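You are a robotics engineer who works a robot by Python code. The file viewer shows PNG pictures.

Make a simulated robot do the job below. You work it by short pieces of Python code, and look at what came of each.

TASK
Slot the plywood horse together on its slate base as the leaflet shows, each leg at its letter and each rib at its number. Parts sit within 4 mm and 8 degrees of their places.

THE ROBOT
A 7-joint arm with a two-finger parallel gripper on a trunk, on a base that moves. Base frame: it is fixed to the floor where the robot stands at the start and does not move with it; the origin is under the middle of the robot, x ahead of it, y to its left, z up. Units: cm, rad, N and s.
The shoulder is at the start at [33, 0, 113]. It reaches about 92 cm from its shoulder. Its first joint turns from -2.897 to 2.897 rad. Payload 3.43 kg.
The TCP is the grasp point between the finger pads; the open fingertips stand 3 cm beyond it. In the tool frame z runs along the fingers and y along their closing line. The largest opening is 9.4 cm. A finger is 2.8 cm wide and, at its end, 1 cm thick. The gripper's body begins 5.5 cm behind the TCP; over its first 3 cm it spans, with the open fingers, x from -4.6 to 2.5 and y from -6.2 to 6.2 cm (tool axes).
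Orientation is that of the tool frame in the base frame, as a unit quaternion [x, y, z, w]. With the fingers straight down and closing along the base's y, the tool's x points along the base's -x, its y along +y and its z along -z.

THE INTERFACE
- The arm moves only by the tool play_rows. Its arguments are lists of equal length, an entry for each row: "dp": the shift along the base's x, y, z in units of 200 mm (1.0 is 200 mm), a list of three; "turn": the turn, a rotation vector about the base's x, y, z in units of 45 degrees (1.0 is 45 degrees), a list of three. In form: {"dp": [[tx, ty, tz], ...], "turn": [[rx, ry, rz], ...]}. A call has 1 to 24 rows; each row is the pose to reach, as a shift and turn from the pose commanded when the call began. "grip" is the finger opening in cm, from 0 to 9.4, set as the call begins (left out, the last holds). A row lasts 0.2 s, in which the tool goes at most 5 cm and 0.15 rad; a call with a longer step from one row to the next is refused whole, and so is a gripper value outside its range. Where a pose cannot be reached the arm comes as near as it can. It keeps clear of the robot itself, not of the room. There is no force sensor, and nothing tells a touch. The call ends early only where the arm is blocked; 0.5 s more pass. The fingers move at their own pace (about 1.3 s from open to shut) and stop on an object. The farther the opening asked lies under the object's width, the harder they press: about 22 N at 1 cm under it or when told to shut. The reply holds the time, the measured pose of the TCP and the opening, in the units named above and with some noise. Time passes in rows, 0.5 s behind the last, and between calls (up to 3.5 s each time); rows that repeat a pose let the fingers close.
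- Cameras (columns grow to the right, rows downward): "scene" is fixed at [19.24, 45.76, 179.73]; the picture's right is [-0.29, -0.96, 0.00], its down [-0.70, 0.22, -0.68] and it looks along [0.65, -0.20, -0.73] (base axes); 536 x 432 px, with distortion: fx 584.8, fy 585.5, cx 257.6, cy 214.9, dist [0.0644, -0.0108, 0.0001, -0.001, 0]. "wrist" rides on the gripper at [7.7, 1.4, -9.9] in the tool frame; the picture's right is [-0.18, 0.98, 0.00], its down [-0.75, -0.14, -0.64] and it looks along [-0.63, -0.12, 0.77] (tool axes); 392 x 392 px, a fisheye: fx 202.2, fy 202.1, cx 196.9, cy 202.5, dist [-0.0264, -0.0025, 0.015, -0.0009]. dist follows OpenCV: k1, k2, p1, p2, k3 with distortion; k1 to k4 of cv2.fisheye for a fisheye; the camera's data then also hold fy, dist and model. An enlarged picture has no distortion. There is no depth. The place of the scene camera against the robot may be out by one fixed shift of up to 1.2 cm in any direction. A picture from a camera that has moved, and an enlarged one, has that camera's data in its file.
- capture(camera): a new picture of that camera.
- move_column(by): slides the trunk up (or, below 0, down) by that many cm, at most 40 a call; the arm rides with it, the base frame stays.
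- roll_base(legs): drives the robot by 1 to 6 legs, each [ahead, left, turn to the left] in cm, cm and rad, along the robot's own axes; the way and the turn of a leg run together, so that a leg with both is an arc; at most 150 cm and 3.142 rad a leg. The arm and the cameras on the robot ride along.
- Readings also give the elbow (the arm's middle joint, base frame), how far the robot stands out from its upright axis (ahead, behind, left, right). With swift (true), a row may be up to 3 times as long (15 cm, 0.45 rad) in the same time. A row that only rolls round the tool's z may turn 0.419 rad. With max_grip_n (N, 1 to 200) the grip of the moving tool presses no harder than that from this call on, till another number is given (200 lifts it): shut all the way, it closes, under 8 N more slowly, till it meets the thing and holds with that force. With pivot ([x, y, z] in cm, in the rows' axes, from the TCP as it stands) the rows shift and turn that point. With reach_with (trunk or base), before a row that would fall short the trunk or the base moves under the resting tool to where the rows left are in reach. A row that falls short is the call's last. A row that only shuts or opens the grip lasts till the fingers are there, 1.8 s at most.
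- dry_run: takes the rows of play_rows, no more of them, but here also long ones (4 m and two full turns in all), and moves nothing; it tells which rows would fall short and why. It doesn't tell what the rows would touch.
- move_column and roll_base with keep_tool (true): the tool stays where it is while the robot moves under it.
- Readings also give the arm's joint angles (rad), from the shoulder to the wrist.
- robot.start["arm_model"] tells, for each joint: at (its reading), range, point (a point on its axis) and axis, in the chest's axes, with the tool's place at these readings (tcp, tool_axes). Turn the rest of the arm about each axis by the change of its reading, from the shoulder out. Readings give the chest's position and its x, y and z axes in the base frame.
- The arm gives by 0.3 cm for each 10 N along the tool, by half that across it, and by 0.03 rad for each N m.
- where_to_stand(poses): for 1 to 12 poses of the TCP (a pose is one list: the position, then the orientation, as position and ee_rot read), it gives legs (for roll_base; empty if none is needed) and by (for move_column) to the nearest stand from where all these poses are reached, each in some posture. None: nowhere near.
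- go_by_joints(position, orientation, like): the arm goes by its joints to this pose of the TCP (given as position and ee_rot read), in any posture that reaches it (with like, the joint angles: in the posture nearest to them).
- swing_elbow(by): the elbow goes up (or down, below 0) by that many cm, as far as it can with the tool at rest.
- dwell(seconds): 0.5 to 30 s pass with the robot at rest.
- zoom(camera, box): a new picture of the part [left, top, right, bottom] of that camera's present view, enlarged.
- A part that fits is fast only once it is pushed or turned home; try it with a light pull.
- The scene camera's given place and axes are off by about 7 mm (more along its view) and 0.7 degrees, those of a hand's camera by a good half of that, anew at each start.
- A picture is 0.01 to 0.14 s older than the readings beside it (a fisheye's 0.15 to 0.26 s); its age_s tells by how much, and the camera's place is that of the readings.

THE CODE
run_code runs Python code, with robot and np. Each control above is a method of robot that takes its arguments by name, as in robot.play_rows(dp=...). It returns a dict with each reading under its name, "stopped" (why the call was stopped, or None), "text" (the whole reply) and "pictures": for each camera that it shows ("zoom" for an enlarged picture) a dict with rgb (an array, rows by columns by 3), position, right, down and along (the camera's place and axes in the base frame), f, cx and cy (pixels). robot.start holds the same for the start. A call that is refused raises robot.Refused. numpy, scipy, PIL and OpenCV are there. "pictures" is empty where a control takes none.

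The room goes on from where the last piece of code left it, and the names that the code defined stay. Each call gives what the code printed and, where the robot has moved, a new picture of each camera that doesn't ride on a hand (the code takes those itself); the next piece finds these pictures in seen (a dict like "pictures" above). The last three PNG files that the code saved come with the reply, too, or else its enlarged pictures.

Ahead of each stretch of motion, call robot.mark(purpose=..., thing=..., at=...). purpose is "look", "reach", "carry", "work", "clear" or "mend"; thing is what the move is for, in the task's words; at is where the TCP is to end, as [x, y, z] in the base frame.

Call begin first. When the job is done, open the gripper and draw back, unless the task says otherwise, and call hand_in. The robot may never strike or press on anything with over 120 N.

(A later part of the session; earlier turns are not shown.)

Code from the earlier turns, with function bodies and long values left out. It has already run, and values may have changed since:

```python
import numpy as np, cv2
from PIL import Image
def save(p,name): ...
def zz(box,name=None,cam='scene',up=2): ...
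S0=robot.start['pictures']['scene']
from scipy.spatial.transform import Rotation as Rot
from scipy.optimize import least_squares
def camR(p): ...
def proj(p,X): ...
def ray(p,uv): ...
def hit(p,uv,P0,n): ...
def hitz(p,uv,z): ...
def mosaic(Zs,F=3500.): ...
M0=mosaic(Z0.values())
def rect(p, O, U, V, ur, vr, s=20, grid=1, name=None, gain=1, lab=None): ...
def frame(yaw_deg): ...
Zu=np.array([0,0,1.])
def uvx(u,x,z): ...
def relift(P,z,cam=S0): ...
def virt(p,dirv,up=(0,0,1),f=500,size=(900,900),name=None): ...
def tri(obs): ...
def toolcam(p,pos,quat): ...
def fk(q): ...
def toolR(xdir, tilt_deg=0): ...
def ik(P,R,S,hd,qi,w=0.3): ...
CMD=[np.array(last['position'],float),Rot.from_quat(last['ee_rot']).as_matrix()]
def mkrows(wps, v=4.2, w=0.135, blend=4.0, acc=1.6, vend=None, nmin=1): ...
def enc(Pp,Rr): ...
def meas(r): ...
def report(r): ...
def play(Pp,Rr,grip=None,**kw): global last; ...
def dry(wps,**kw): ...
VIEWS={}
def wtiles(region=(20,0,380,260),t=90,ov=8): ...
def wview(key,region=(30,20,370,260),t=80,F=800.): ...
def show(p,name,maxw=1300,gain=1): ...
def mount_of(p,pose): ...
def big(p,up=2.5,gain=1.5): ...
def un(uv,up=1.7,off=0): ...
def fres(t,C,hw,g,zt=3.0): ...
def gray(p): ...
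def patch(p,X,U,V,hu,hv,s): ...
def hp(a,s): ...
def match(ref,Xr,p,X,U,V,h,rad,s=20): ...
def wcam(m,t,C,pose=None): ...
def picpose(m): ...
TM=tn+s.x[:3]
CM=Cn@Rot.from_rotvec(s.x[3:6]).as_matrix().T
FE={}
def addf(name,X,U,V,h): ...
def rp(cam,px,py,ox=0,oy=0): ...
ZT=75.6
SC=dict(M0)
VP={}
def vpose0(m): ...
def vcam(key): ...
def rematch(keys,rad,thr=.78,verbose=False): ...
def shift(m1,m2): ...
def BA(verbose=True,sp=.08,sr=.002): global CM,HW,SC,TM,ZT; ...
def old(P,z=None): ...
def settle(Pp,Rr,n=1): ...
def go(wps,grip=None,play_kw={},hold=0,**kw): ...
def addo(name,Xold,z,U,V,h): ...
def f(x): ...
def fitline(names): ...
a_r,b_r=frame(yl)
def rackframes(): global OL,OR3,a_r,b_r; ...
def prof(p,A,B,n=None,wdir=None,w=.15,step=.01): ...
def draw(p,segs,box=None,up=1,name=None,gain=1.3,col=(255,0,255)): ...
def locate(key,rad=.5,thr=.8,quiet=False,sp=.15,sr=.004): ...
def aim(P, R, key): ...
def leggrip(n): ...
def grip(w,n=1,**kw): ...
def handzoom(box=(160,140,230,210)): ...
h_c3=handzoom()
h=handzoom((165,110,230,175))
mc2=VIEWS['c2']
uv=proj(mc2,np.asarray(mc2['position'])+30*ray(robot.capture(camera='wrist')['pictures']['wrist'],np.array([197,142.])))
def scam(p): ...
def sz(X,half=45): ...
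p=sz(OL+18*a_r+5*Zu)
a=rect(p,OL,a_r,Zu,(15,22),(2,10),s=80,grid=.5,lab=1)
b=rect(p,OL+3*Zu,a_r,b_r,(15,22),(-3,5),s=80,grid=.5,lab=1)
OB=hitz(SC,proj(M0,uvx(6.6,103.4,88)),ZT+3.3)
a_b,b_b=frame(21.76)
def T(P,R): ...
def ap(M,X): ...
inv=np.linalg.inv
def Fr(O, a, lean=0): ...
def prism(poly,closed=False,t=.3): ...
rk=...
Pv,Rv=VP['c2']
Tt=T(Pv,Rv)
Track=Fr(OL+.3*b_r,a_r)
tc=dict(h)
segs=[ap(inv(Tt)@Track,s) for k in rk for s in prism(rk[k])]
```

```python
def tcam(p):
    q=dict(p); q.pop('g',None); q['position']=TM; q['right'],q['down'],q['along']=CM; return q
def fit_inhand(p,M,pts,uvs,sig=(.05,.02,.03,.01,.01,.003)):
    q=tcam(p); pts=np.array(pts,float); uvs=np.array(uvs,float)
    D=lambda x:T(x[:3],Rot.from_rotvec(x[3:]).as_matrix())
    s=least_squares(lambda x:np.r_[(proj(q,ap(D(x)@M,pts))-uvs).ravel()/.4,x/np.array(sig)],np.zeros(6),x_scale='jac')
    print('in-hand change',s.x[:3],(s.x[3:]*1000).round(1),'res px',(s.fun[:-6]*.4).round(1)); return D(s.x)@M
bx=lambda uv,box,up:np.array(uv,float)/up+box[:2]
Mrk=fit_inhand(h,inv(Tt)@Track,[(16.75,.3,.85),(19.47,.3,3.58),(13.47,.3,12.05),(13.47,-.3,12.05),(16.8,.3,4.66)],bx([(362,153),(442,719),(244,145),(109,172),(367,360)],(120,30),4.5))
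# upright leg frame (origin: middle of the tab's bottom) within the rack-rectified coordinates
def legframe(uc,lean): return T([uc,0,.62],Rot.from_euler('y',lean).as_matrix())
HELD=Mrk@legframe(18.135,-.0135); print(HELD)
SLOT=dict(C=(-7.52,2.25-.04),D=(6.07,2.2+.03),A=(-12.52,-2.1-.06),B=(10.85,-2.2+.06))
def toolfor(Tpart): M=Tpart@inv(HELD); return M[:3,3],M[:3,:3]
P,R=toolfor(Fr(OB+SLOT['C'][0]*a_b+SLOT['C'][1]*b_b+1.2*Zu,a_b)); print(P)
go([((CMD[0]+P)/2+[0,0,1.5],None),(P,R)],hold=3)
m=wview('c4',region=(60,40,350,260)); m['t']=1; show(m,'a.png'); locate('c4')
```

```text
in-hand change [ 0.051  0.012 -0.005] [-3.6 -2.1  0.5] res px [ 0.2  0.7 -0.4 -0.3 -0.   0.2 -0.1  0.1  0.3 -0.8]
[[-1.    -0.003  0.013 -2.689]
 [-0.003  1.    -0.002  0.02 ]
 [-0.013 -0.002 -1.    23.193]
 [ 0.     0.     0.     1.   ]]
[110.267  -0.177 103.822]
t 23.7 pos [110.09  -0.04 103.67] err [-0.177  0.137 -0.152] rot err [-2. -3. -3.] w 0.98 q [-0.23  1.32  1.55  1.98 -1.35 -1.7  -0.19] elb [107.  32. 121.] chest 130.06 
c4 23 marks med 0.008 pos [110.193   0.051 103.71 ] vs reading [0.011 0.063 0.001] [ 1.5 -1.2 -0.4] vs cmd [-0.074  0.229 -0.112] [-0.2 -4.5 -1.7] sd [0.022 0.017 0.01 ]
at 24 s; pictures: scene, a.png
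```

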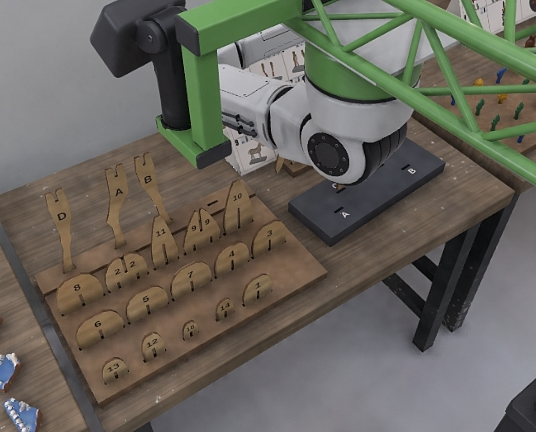

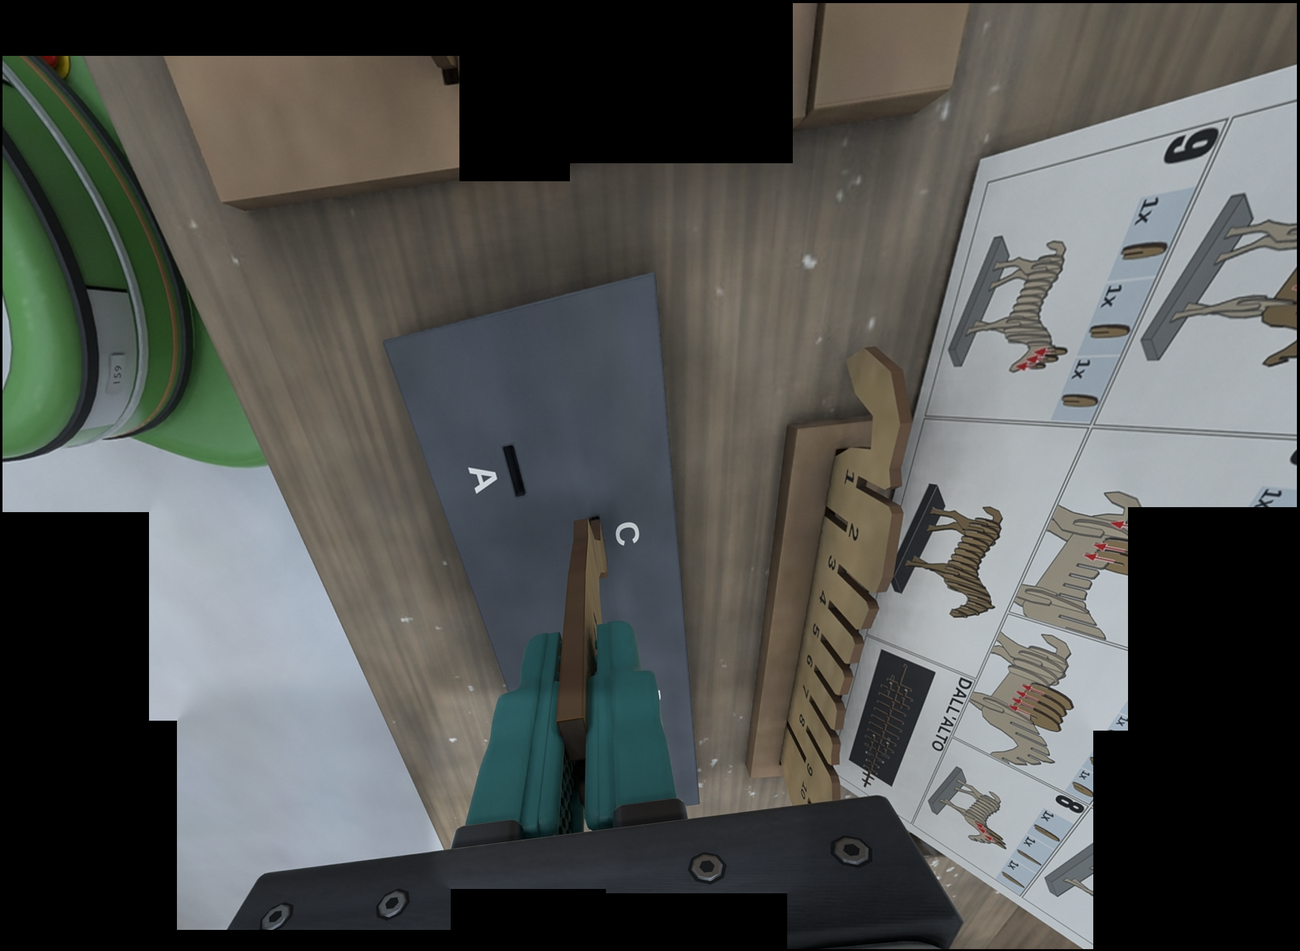

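```python
VIEWS['c3']['loose']=5
rematch(['c4'],.6,.8); BA(); rematch(['c4','v4','v3','v2c'],.3,.8); BA()
for n in FE:
    if n[:2] in('sl','sp'): print(n,FE[n]['X'],list(FE[n]['obs']))
rackframes()
```

```text
c4 32 matches
mount [ 0.331  0.357 -0.437] [-3.796  5.98  -0.28 ] sd [0.06  0.025 0.096] [0.859 0.997 1.771] hw,g [1.414 0.108]
scene [-0.11  -0.148  0.822] [13.142 -2.573  2.873] sd [0.179 0.175 0.165] ZT 76.12542870564704 0.12808868463953665
v1 19 med 0.009 max 0.047 [-0.611 -0.367  0.183] [ 1.7 -2.7 32.8]
v2c 35 med 0.010 max 0.402 [ 0.032 -0.03   0.003] [-1.3 -0.1 -1.2]
v3 20 med 0.008 max 0.026 [-0.001  0.026 -0.091] [ 0.9  0.2 -0.6]
v4 13 med 0.007 max 0.036 [-0.059 -0.011  0.101] [-0.8  1.  -1.4]
c1 10 med 0.006 max 0.031 [ 0.044 -0.001 -0.054] [ 0.4 -0.7  0.2]
c2 10 med 0.006 max 0.030 [0.033 0.    0.008] [ 0.4 -0.6  0.2]
c3 12 med 0.006 max 0.030 [-0.05   0.08  -0.375] [ 2.4 -1.   0.2]
c4 32 med 0.008 max 0.050 [-0.008  0.036  0.032] [ 1.1 -0.6 -0.3]
fingers [ 0.9 -1.  -0.2  2.7 -0.2  0.5 -0.7 -0.7  0.5  2.5  0.5  1.  -0.7 -4.8]
c4 32 matches
v4 13 matches
v3 20 matches
v2c 34 matches
mount [ 0.332  0.357 -0.437] [-3.789  5.894 -0.259] sd [0.06  0.025 0.096] [0.859 1.002 1.771] hw,g [1.414 0.108]
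scene [-0.113 -0.14   0.82 ] [13.077 -2.6    2.842] sd [0.179 0.175 0.165] ZT 76.1268640749725 0.12807113663200506
v1 19 med 0.009 max 0.047 [-0.611 -0.366  0.18 ] [ 1.7 -2.7 32.8]
v2c 34 med 0.010 max 0.269 [ 0.032 -0.029  0.002] [-1.3 -0.1 -1.2]
v3 20 med 0.007 max 0.034 [ 0.     0.027 -0.093] [ 0.9  0.2 -0.7]
v4 13 med 0.007 max 0.033 [-0.06  -0.011  0.103] [-0.8  1.  -1.4]
c1 10 med 0.006 max 0.031 [ 0.043 -0.001 -0.054] [ 0.4 -0.7  0.2]
c2 10 med 0.006 max 0.031 [0.032 0.    0.009] [ 0.4 -0.6  0.2]
c3 12 med 0.006 max 0.030 [-0.052  0.081 -0.374] [ 2.4 -1.   0.3]
c4 32 med 0.008 max 0.049 [-0.006  0.034  0.032] [ 1.1 -0.6 -0.4]
fingers [ 0.9 -1.  -0.2  2.7 -0.3  0.5 -0.7 -0.7  0.5  2.6  0.5  1.  -0.7 -4.8]
slA [103.212  -0.323  79.555] ['c1', 'c2', 'c3', 'c4', 'v3']
slB [112.183 -21.989  79.327] []
slC [112.932  -1.726  79.551] ['c4']
slD [118.195 -14.367  79.327] []
sp1 [124.837   4.649  81.297] []
sp2 [125.581   2.149  83.387] []
sp3 [126.693  -0.492  80.849] ['c4']
sp4 [127.465  -3.019  80.503] ['c4']
sp5 [127.818  -5.309  80.747] []
sp6 [128.555  -7.77   80.747] []
sp7 [129.699 -10.441  80.654] ['c4']
sp8 [130.446 -12.964  81.157] ['c4']
sp9 [131.191 -15.481  84.409] ['c4']
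sp10 [131.497 -17.657  84.597] []
sp11 [132.245 -20.205  87.512] []
sp12 [132.944 -22.633  93.177] []
sp13 [133.672 -25.092  93.892] []
sp14 [134.433 -27.62   92.297] []
sp15 [135.181 -30.078  89.382] []
legs yaw 16.5480693572194 [-0.002 -0.006  0.015 -0.007] [95.142 95.11  95.069 95.053]
at 24 s; pictures: none, as the robot has not moved
```

```python
ZS=(FE['slA']['X'][2]+FE['slC']['X'][2])/2
for n in('slB','slD'): FE[n]['X']=hitz(SC,FE[n]['uv'],ZS)
spl=[n for n in FE if n[:2]=='sp' and FE[n]['obs']]; ys,cs,res,_=fitline(spl); print('spine yaw',ys,res)
OB=hitz(SC,proj(M0,uvx(6.6,103.4,88)),ZS)
def edge(p,X,d,wdir,rng=.25,w=.3,sign=0,ch=None):
    t,c=prof(p,X-rng*d,X+rng*d,wdir=wdir,w=w,step=.005); g=c.mean(1) if ch is None else c@np.array(ch)
    from scipy.ndimage import gaussian_filter1d
    dg=gaussian_filter1d(g,4,order=1); dg=np.abs(dg) if sign==0 else dg*sign; i=dg.argmax(); lo,hi=max(i-6,0),min(i+7,len(t)); ww=np.maximum(dg[lo:hi]-.5*dg[i],0)
    return (t[lo:hi]*ww).sum()/ww.sum()-rng
e1=[edge(SC,OB+u*a_b+7.45*b_b,b_b,a_b,.5,1) for u in(-17,-8,0,8,17)]; e2=[edge(SC,OB+u*a_b-7.4*b_b,b_b,a_b,.5,1) for u in(-17,-8,0,8,17)]; print(np.round(e1,3),np.round(e2,3))
dy=np.degrees((np.polyfit([-17,-8,0,8,17],e1,1)[0]+np.polyfit([-17,-8,0,8,17],e2,1)[0])/2); YB=21.76+dy; a_b,b_b=frame(YB); print('slate yaw',YB)
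def slotfit(p,n):
    u,v=SLOT[n]; X=OB+u*a_b+v*b_b
    l=edge(p,X-1.45*a_b,a_b,b_b,w=.15,sign=-1)-1.45; r=edge(p,X+1.45*a_b,a_b,b_b,w=.15,sign=1)+1.45; f=edge(p,X-.33*b_b,b_b,a_b,w=.9,sign=-1)-.33; k=edge(p,X+.33*b_b,b_b,a_b,w=.9,sign=1)+.33
    print(n,'centre %.3f %.3f  size %.3f %.3f'%(u+(l+r)/2,v+(f+k)/2,r-l,k-f)); return (u+(l+r)/2,v+(f+k)/2)
for n in SLOT: SLOT[n]=slotfit(SC,n)
_=slotfit(vcam('c4'),'A')
h=handzoom((165,110,230,175))
def wz(p,key):
    q=dict(p); q.pop('g',None); c=vcam(key)
    for k in('position','right','down','along'): q[k]=c[k]
    return q
def slotsegs(n):
    X=OB+SLOT[n][0]*a_b+SLOT[n][1]*b_b; return [(np.array([X+i*1.45*a_b+j*.33*b_b for i,j in((-1,-1),(1,-1),(1,1),(-1,1),(-1,-1))]),(0,255,0))]
Tt=T(*VP['c4'])
segs=[ap(Tt@Mrk,s) for k in rk for s in prism(rk[k])]
a=draw(wz(h,'c4'),segs+slotsegs('C'),box=(140,40,270,220),up=5,gain=1.8); b=draw(wz(h,'c4'),[],box=(140,40,270,220),up=5,gain=1.8)
Image.fromarray(np.hstack([a,b])).save('a.png')
```

```text
spine yaw 16.709026738090927 [-0.008  0.005  0.011  0.001 -0.009]
[0.034 0.033 0.037 0.042 0.061] [-0.045 -0.032 -0.012 -0.001  0.011]
slate yaw 21.830795920749324
C centre -7.523 2.212  size 2.897 0.676
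D centre 6.054 2.229  size 2.889 0.709
A centre -12.513 -2.142  size 2.888 0.704
B centre 10.866 -2.153  size 2.871 0.711
A centre -12.452 -2.092  size 2.864 0.672
at 24 s; pictures: a.png
```

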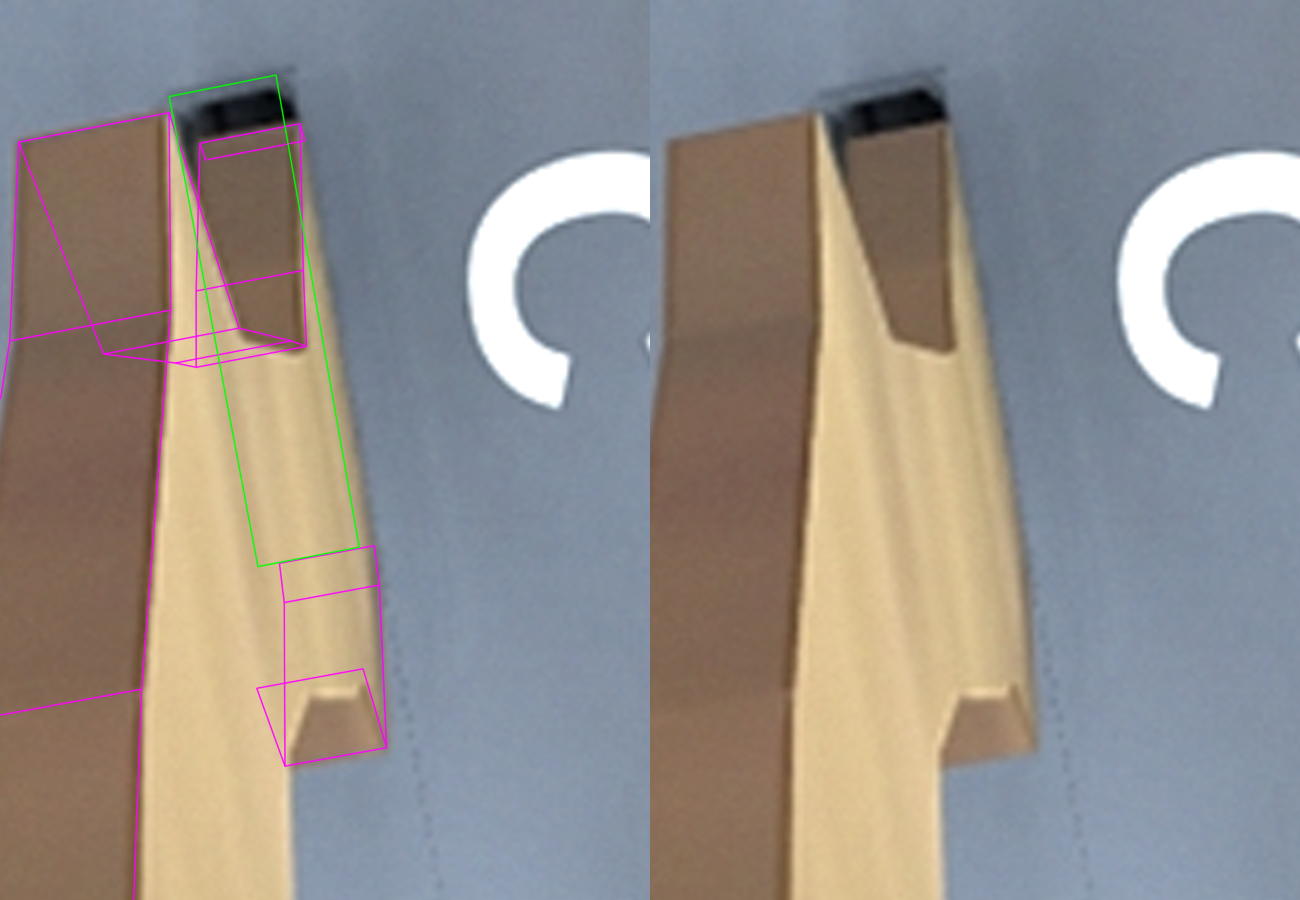

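```python
for n in SLOT: SLOT[n]=(SLOT[n][0]+.06,SLOT[n][1]+.06)
SLOT['C']=(SLOT['C'][0],SLOT['C'][1]+.01)
def slotT(n,h=0): return Fr(OB+SLOT[n][0]*a_b+SLOT[n][1]*b_b+h*Zu,a_b)
def rel(key,Tg):
    M=inv(Tg)@T(*VP[key])@HELD; print('part vs goal: a,b,z',M[:3,3],'rot mrad',(Rot.from_matrix(M[:3,:3]).as_rotvec()*1000).round(1)); return M
rel('c4',slotT('C'))
def look(key,region=(70,50,340,250),**kw):
    m=wview(key,region=region); m['t']=NOW; locate(key,**kw); return m
NOW=1
robot.mark(purpose='work',thing='leg C',at=[110.3,-0.2,100.3])
P,R=aim(*toolfor(slotT('C',.3)),'c4'); go([(P,R)],v=.5,hold=3)
look('c5'); _=rel('c5',slotT('C'))
```

```text
part vs goal: a,b,z [-0.152  0.1    0.965] rot mrad [ 3.5 -1.9 -2.9]
t 24.8 pos [110.05  -0.41 103.11] err [-0.266 -0.04  -0.052] rot err [1. 2. 2.] w 0.98 q [-0.22  1.31  1.56  1.96 -1.35 -1.7  -0.2 ] elb [107.  32. 121.] chest 130.06 
c5 24 marks med 0.007 pos [110.277  -0.28  103.135] vs reading [0.173 0.048 0.055] [ 0.7 -0.4  1. ] vs cmd [-0.039  0.089 -0.026] [1.4 1.1 3.5] sd [0.021 0.018 0.01 ]
part vs goal: a,b,z [ 0.037 -0.073  0.347] rot mrad [-4.   3.6  5.1]
at 25 s; pictures: scene, 273_zoom.png, 274_zoom.png, 275_zoom.png
```

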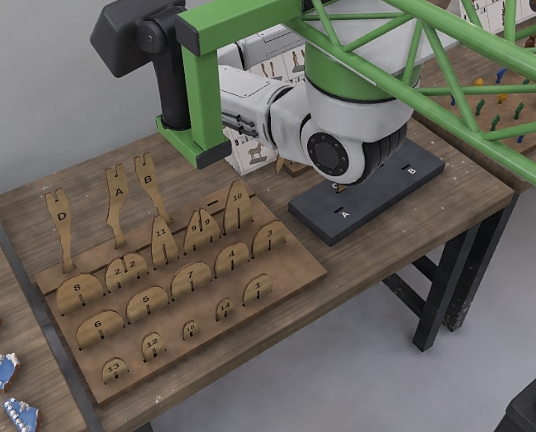

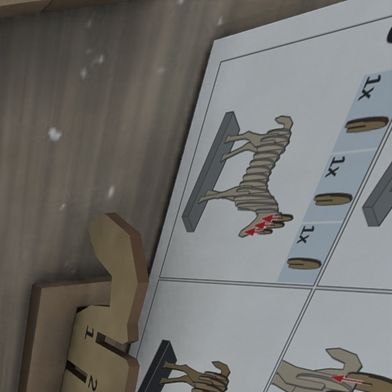

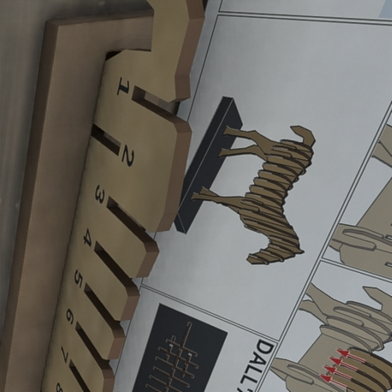

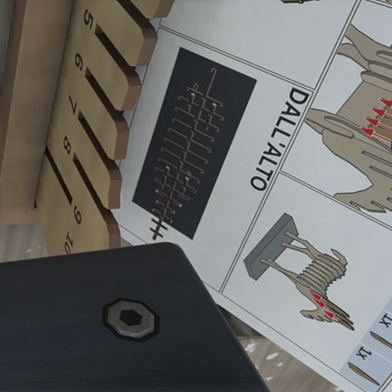

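```python
def footpic(key,n,name='a.png'):
    h=handzoom((165,110,230,175)); Tt=T(*VP[key]); segs=[ap(Tt@Mrk,s) for k in rk for s in prism(rk[k])]
    a=draw(wz(h,key),segs+slotsegs(n),box=(120,20,290,240),up=3.5,gain=1.6); b=draw(wz(h,key),[],box=(120,20,290,240),up=3.5,gain=1.6)
    Image.fromarray(np.hstack([a,b])).save(name)
go([(CMD[0]+.04*b_b-.02*a_b-1.2*Zu,None)],v=.35,hold=2)
look('c6'); _=rel('c6',slotT('C')); footpic('c6','C')
```

```text
t 26.1 pos [110.35  -0.18 102.45] err [0.005 0.156 0.488] rot err [-4.  1.  2.] w 0.98 q [-0.22  1.3   1.56  1.96 -1.33 -1.69 -0.18] elb [106.  32. 120.] chest 130.08 
c6 23 marks med 0.008 pos [110.332  -0.195 102.534] vs reading [0.029 0.005 0.066] [ 1.6 -1.4  0.3] vs cmd [-0.014  0.141  0.572] [-1.7  0.8  3.1] sd [0.022 0.019 0.01 ]
part vs goal: a,b,z [ 0.047 -0.013 -0.247] rot mrad [-4.9  0.7  4.8]
at 26 s; pictures: scene, a.png
```

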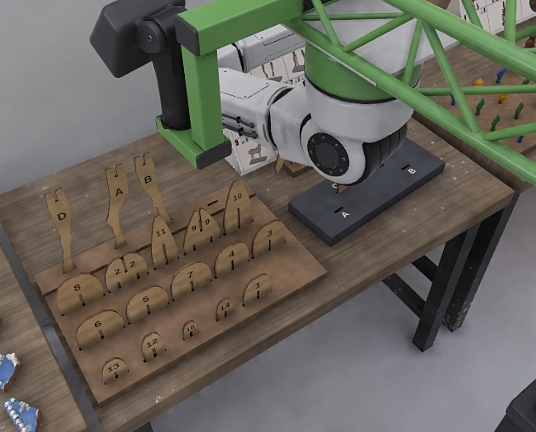

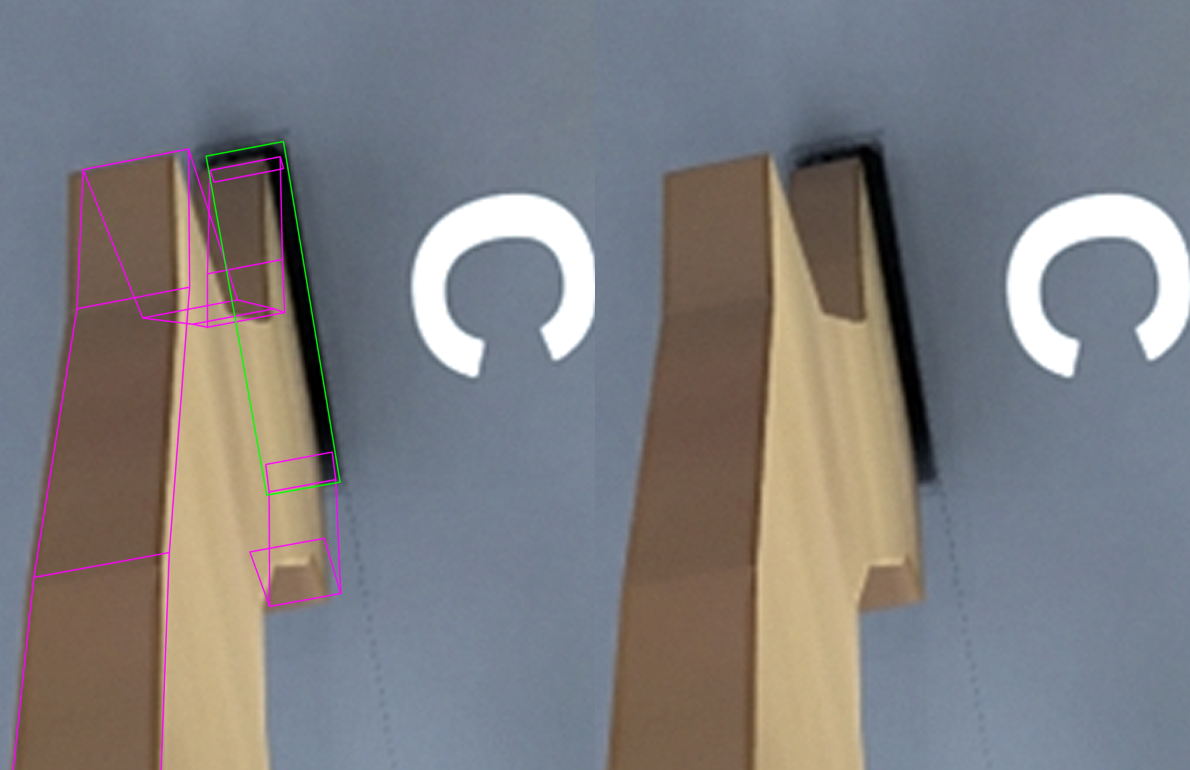

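```python
robot.mark(purpose='mend',thing='leg C',at=[110.3,-0.2,102.8])
go([(CMD[0]+.8*Zu,None)],v=.4,hold=2)
look('c7'); _=rel('c7',slotT('C')); footpic('c7','C')
h2=handzoom(); Image.fromarray(np.hstack([big(h_c3,1.7,1.3),big(h2,1.7,1.3)])).save('b.png')
```

```text
t 27.0 pos [110.25  -0.37 102.8 ] err [-0.095 -0.034  0.038] rot err [ 0.  0. -1.] w 0.98 q [-0.22  1.31  1.56  1.96 -1.34 -1.7  -0.19] elb [107.  32. 120.] chest 130.05 
c7 23 marks med 0.008 pos [110.343  -0.275 102.682] vs reading [ 0.043  0.047 -0.073] [ 0.3 -0.3  2. ] vs cmd [-0.002  0.061 -0.079] [1.1 1.  3.5] sd [0.022 0.019 0.01 ]
part vs goal: a,b,z [ 0.065 -0.011 -0.105] rot mrad [-4.   3.3  5.1]
at 27 s; pictures: scene, a.png, b.png
```

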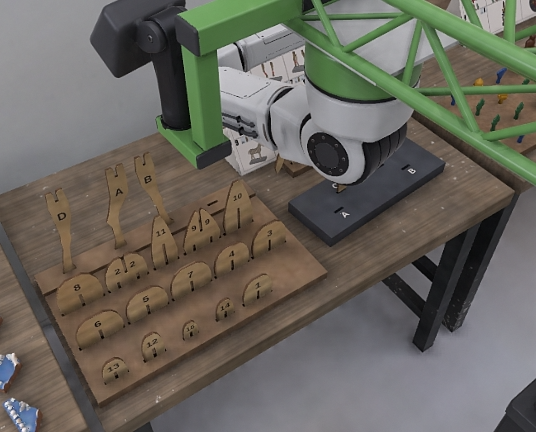

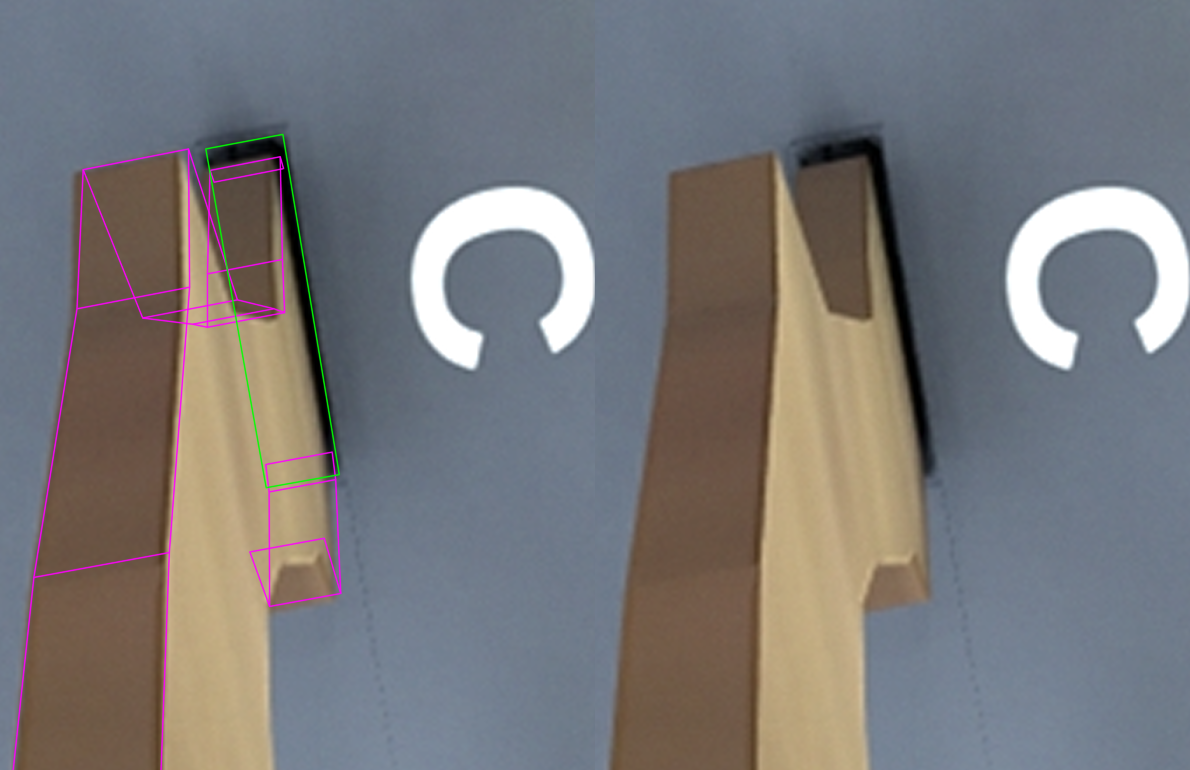

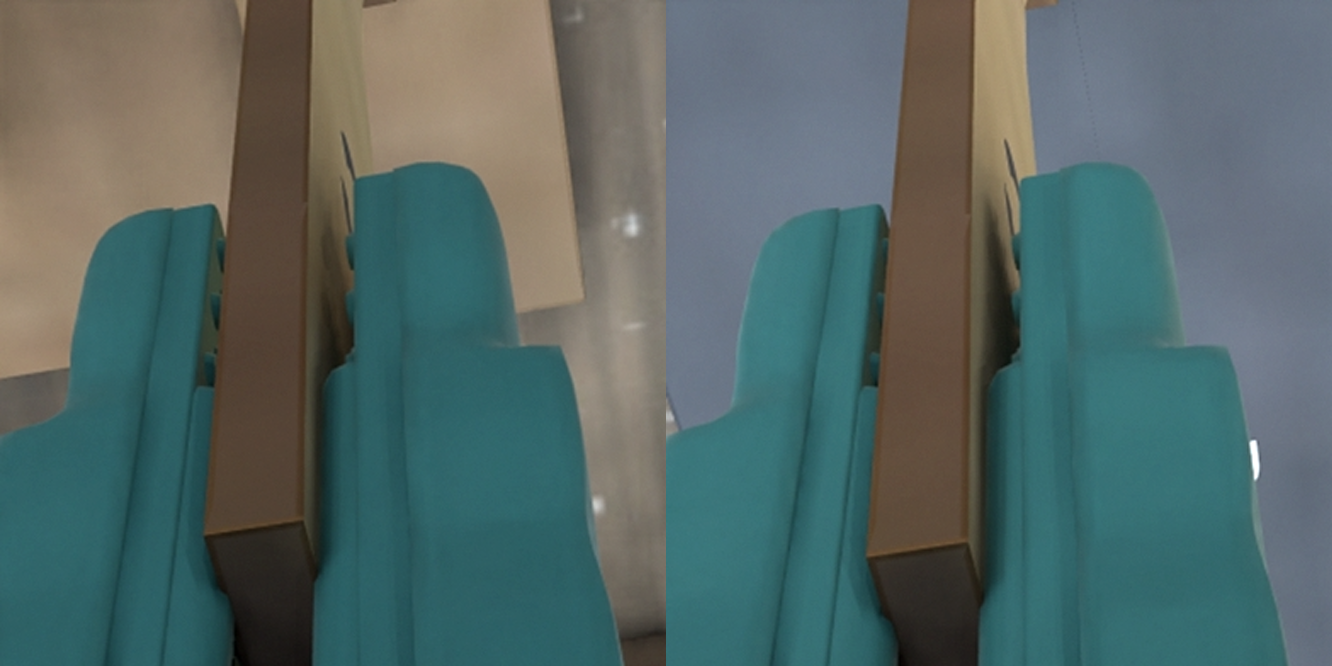

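```python
h=handzoom((165,110,230,175))
Mrk=fit_inhand(h,T([0,0,-.2],np.eye(3))@Mrk,[(16.75,.3,.85),(19.47,.3,3.58),(13.47,.3,12.05),(13.47,-.3,12.05),(16.8,.3,4.66)],bx([(867-595,156),(931-595,596),(776-595,152),(670-595,172),(871-595,320)],(120,20),3.5))
HELD=Mrk@legframe(18.135,-.0135); M=rel('c7',slotT('C'))
go([(CMD[0]-M[1,3]*b_b-.6*M[0,3]*a_b,None)],v=.3,hold=2)
look('c8'); _=rel('c8',slotT('C')); footpic('c8','C')
```

```text
in-hand change [0.035 0.003 0.001] [ 2.6  0.7 -1. ] res px [ 0.1  0.6 -0.5  0.4 -0.   0.  -0.1  0.3  0.4 -1.4]
part vs goal: a,b,z [ 0.018 -0.063  0.093] rot mrad [-6.6  4.   6.2]
t 27.7 pos [110.25  -0.37 102.8 ] err [-0.15  -0.067  0.038] rot err [ 0.  0. -1.] w 0.98 q [-0.22  1.31  1.56  1.96 -1.34 -1.7  -0.19] elb [107.  32. 120.] chest 130.06 
c8 23 marks med 0.008 pos [110.347  -0.27  102.811] vs reading [0.047 0.052 0.056] [ 0.6 -0.4  1.9] vs cmd [-0.053  0.033  0.049] [1.4 0.9 3.4] sd [0.023 0.02  0.01 ]
part vs goal: a,b,z [ 0.008 -0.053  0.221] rot mrad [-6.4  4.3  6. ]
at 28 s; pictures: scene, a.png
```

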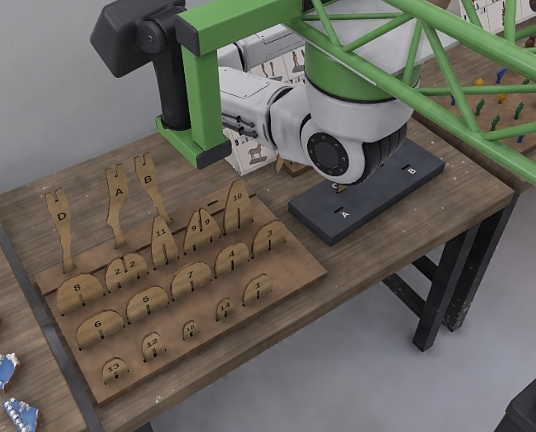

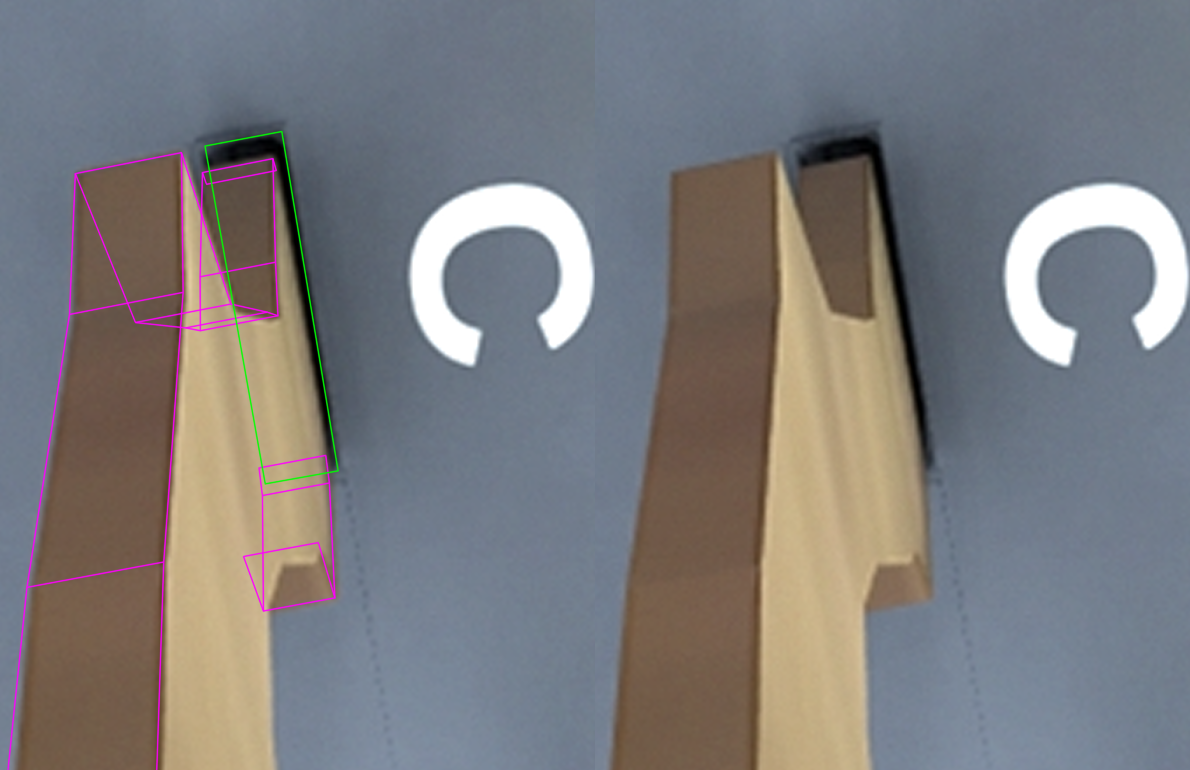

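```python
robot.mark(purpose='work',thing='leg C',at=[110.4,-0.2,100.2])
go([(CMD[0]+.04*b_b-.55*Zu,None)],v=.2,hold=2)
look('c9'); _=rel('c9',slotT('C')); footpic('c9','C')
```

```text
t 28.8 pos [110.4   -0.23 102.14] err [-0.037  0.058 -0.072] rot err [-3.  3. -1.] w 0.98 q [-0.23  1.3   1.57  1.95 -1.33 -1.69 -0.18] elb [107.  32. 120.] chest 130.06 
c9 22 marks med 0.008 pos [110.418  -0.208 102.212] vs reading [0.023 0.019 0.084] [ 2.7 -1.3  2.7] vs cmd [-0.019  0.08   0.001] [-0.1  1.4  3.3] sd [0.022 0.02  0.01 ]
part vs goal: a,b,z [ 0.005  0.012 -0.375] rot mrad [-7.4  3.1  6. ]
at 29 s; pictures: scene, a.png
```

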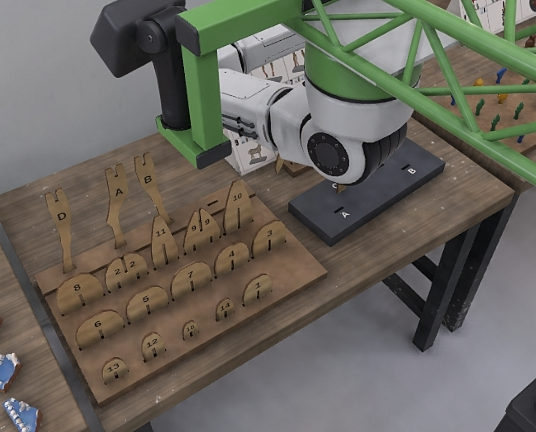

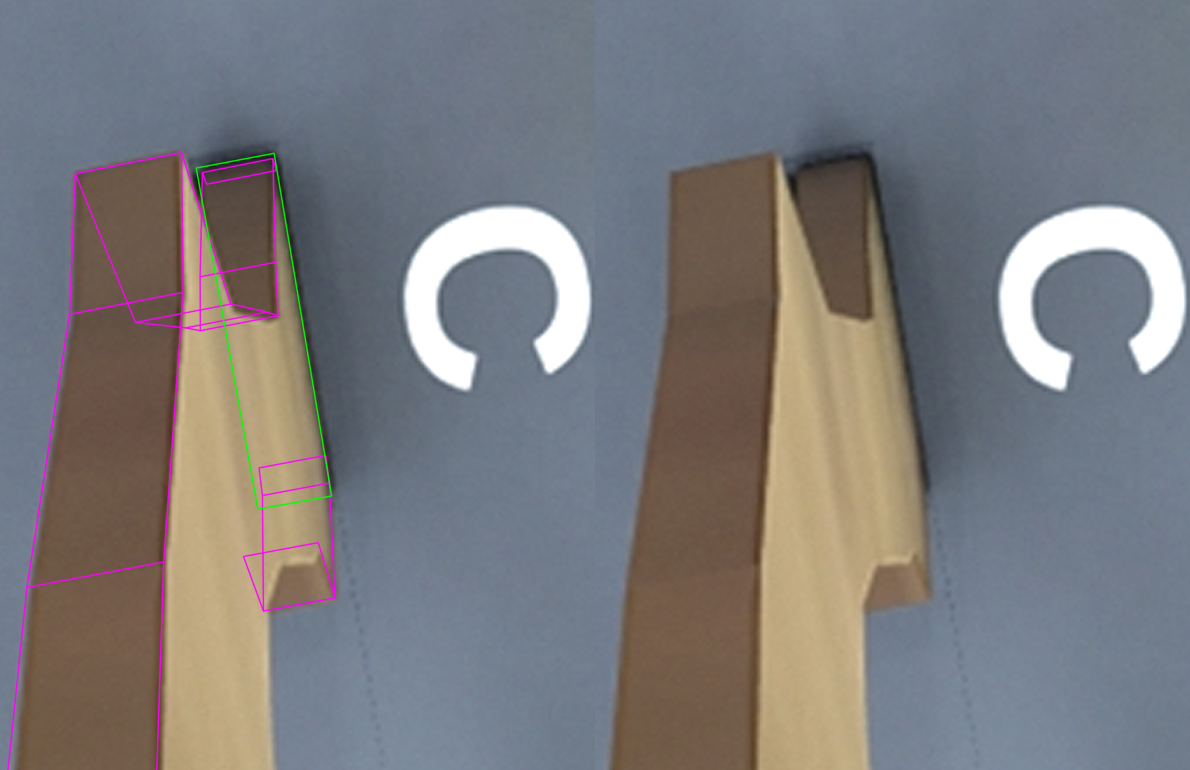

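```python
P,R=toolfor(slotT('C',-2.0)); Pc,Rc=aim(P,R,'c9'); Rc=Rot.from_rotvec(.6*Rot.from_matrix(Rc@CMD[1].T).as_rotvec()).as_matrix()@CMD[1]; Pc[:2]=CMD[0][:2]+.7*(Pc-CMD[0])[:2]
go([(Pc,Rc,.5),(Pc-.8*Zu,Rc,.25)],blend=0,hold=2)
look('c10'); _=rel('c10',slotT('C')); footpic('c10','C')
h3=handzoom(); Image.fromarray(np.hstack([big(h2,1.7,1.3),big(h3,1.7,1.3)])).save('b.png')
```

```text
t 30.7 pos [110.27  -0.24  99.89] err [-0.038  0.043  0.11 ] rot err [-1.  6.  3.] w 0.98 q [-0.23  1.28  1.61  1.94 -1.29 -1.65 -0.18] elb [106.  32. 120.] chest 129.83 
c10 21 marks med 0.007 pos [110.322  -0.218 100.032] vs reading [0.06  0.024 0.08 ] [ 0.8 -1.7  1.9] vs cmd [0.014 0.065 0.252] [-0.2  4.6  6.2] sd [0.022 0.019 0.01 ]
part vs goal: a,b,z [-0.005 -0.049 -2.554] rot mrad [-5.9  2.4  5.3]
at 31 s; pictures: scene, a.png, b.png
```

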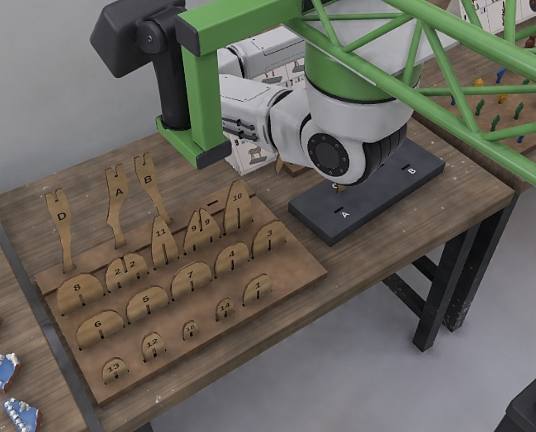

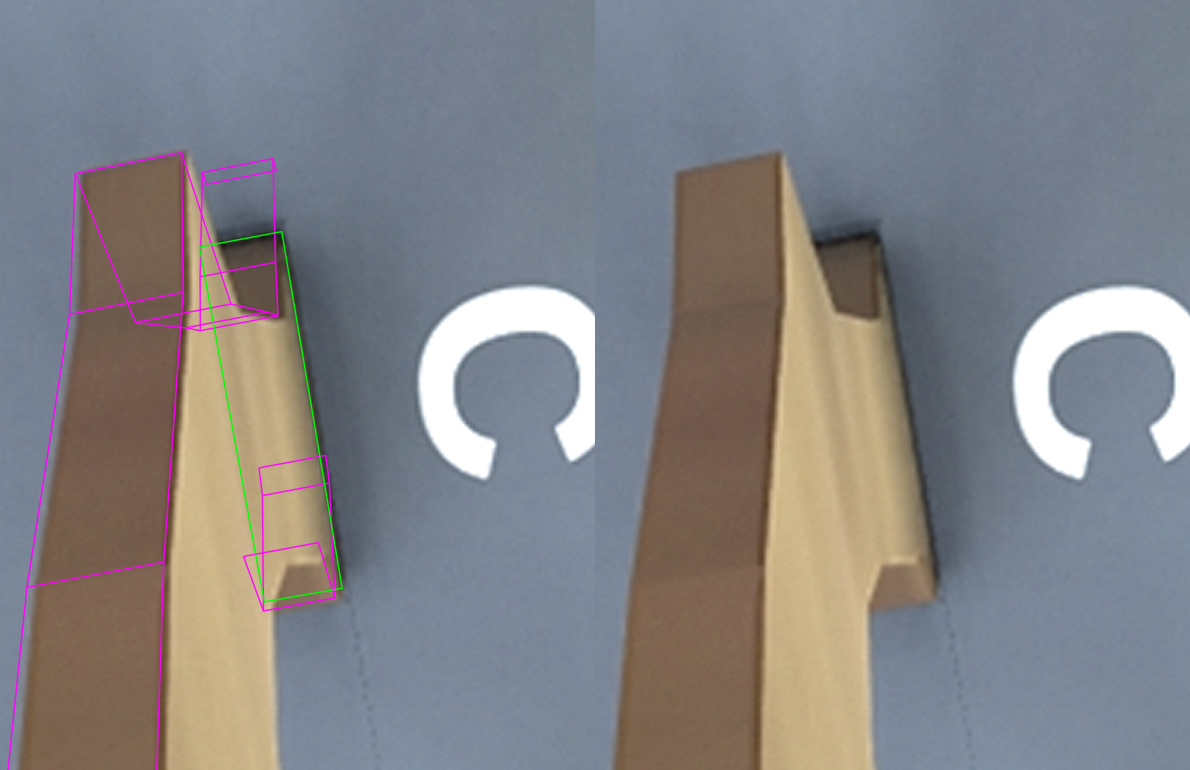

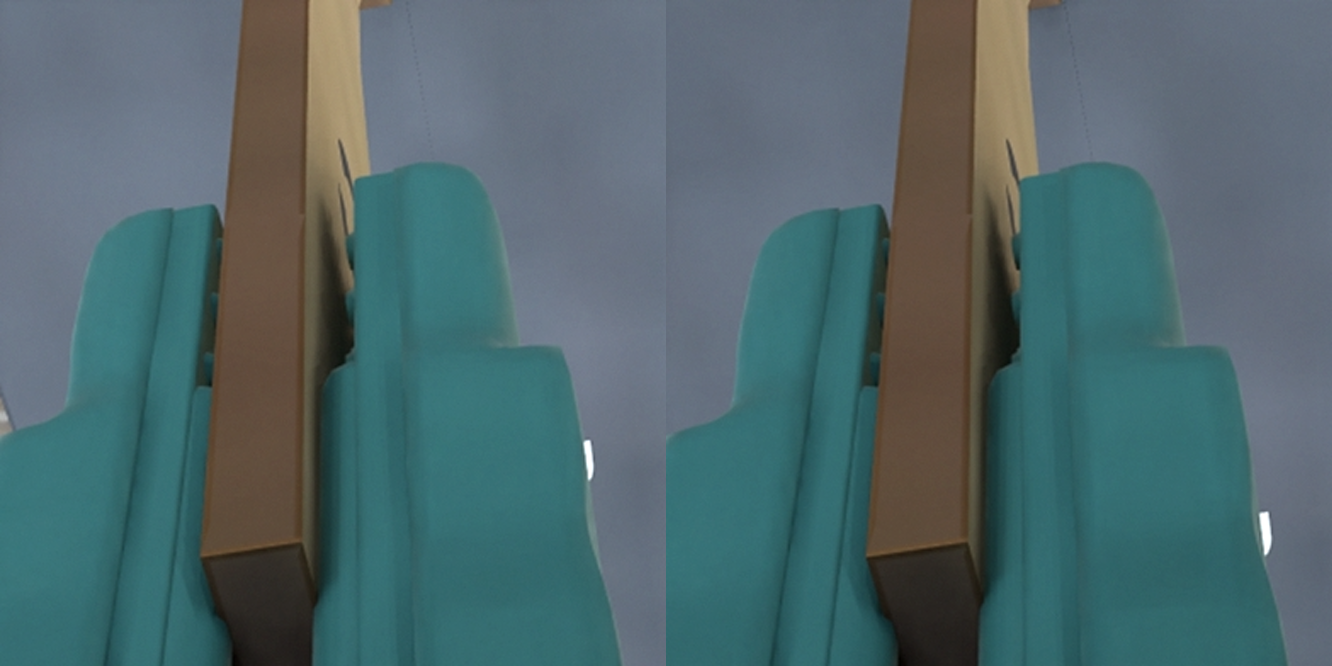

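```python
go([(CMD[0]-.55*Zu,None)],v=.25,hold=2)
look('c11'); _=rel('c11',slotT('C')); footpic('c11','C')
h4=handzoom(); Image.fromarray(np.hstack([big(h3,1.7,1.3),big(h4,1.7,1.3)])).save('b.png')
```

```text
t 31.8 pos [110.23  -0.2   99.81] err [-0.078  0.083  0.58 ] rot err [-2.  5.  7.] w 0.98 q [-0.23  1.28  1.61  1.94 -1.29 -1.65 -0.17] elb [106.  32. 119.] chest 129.85 
c11 21 marks med 0.007 pos [110.364  -0.209  99.918] vs reading [0.081 0.069 0.121] [ 1.  -1.1 -1. ] vs cmd [0.056 0.074 0.688] [-1.7  4.1  5.9] sd [0.022 0.018 0.01 ]
part vs goal: a,b,z [ 0.04  -0.011 -2.664] rot mrad [-6.1  0.7  5. ]
at 32 s; pictures: scene, a.png, b.png
```

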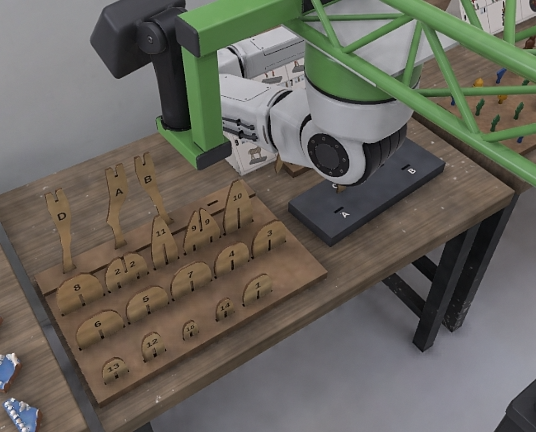

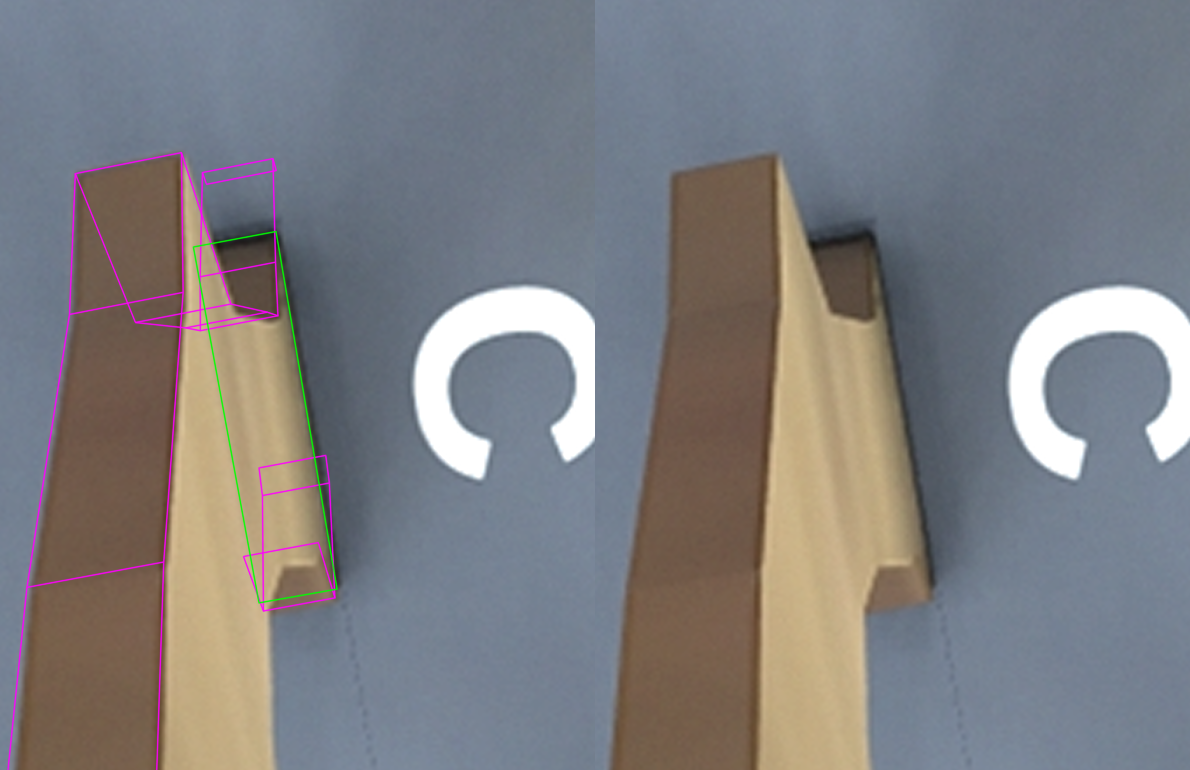

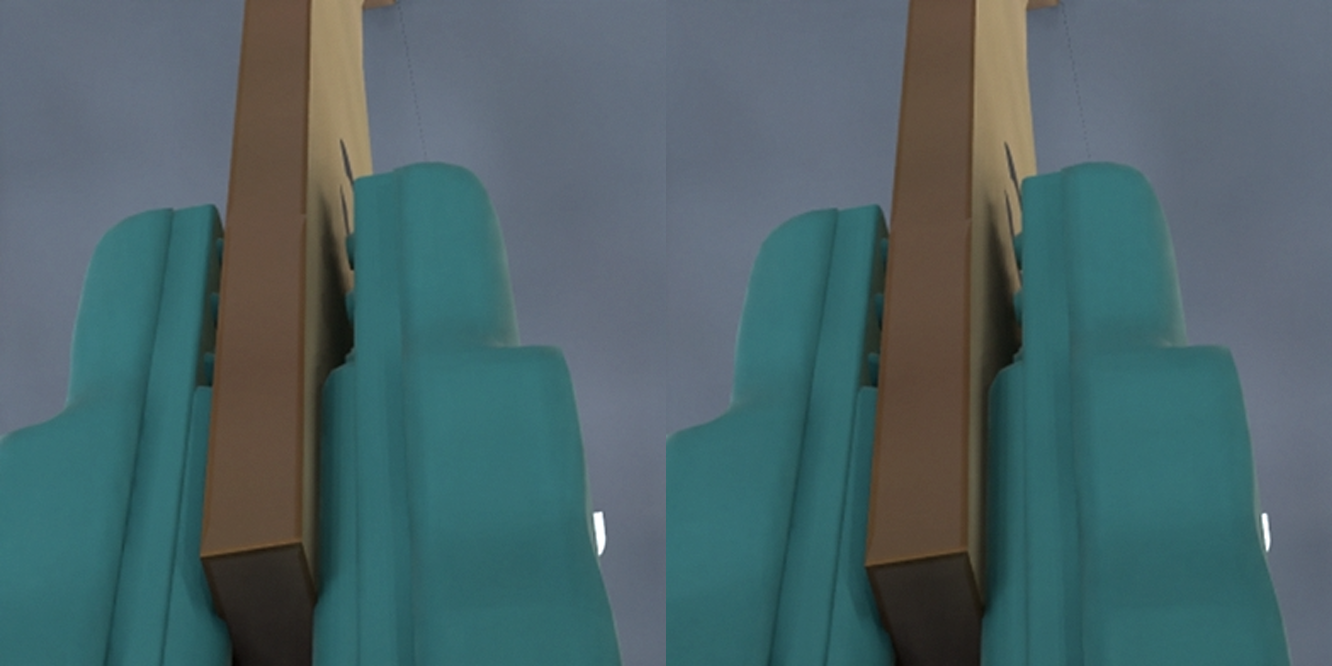

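```python
go([(CMD[0]+1.0*Zu,None)],v=.35,hold=3)
look('c12'); _=rel('c12',slotT('C')); footpic('c12','C')
h5=handzoom(); Image.fromarray(np.hstack([big(h4,1.7,1.3),big(h5,1.7,1.3)])).save('b.png')
```

```text
t 33.3 pos [110.22  -0.39 100.19] err [-0.088 -0.107 -0.04 ] rot err [ 0.  5. -3.] w 0.98 q [-0.23  1.28  1.61  1.94 -1.3  -1.66 -0.17] elb [106.  32. 120.] chest 129.83 
c12 21 marks med 0.008 pos [110.333  -0.32  100.255] vs reading [0.063 0.036 0.03 ] [ 0.9 -0.8  1.6] vs cmd [ 0.025 -0.036  0.025] [ 1.5  3.1 -0.5] sd [0.022 0.019 0.01 ]
part vs goal: a,b,z [ 0.07  -0.045 -2.333] rot mrad [-3.9  3.4 -1.4]
at 33 s; pictures: scene, a.png, b.png
```

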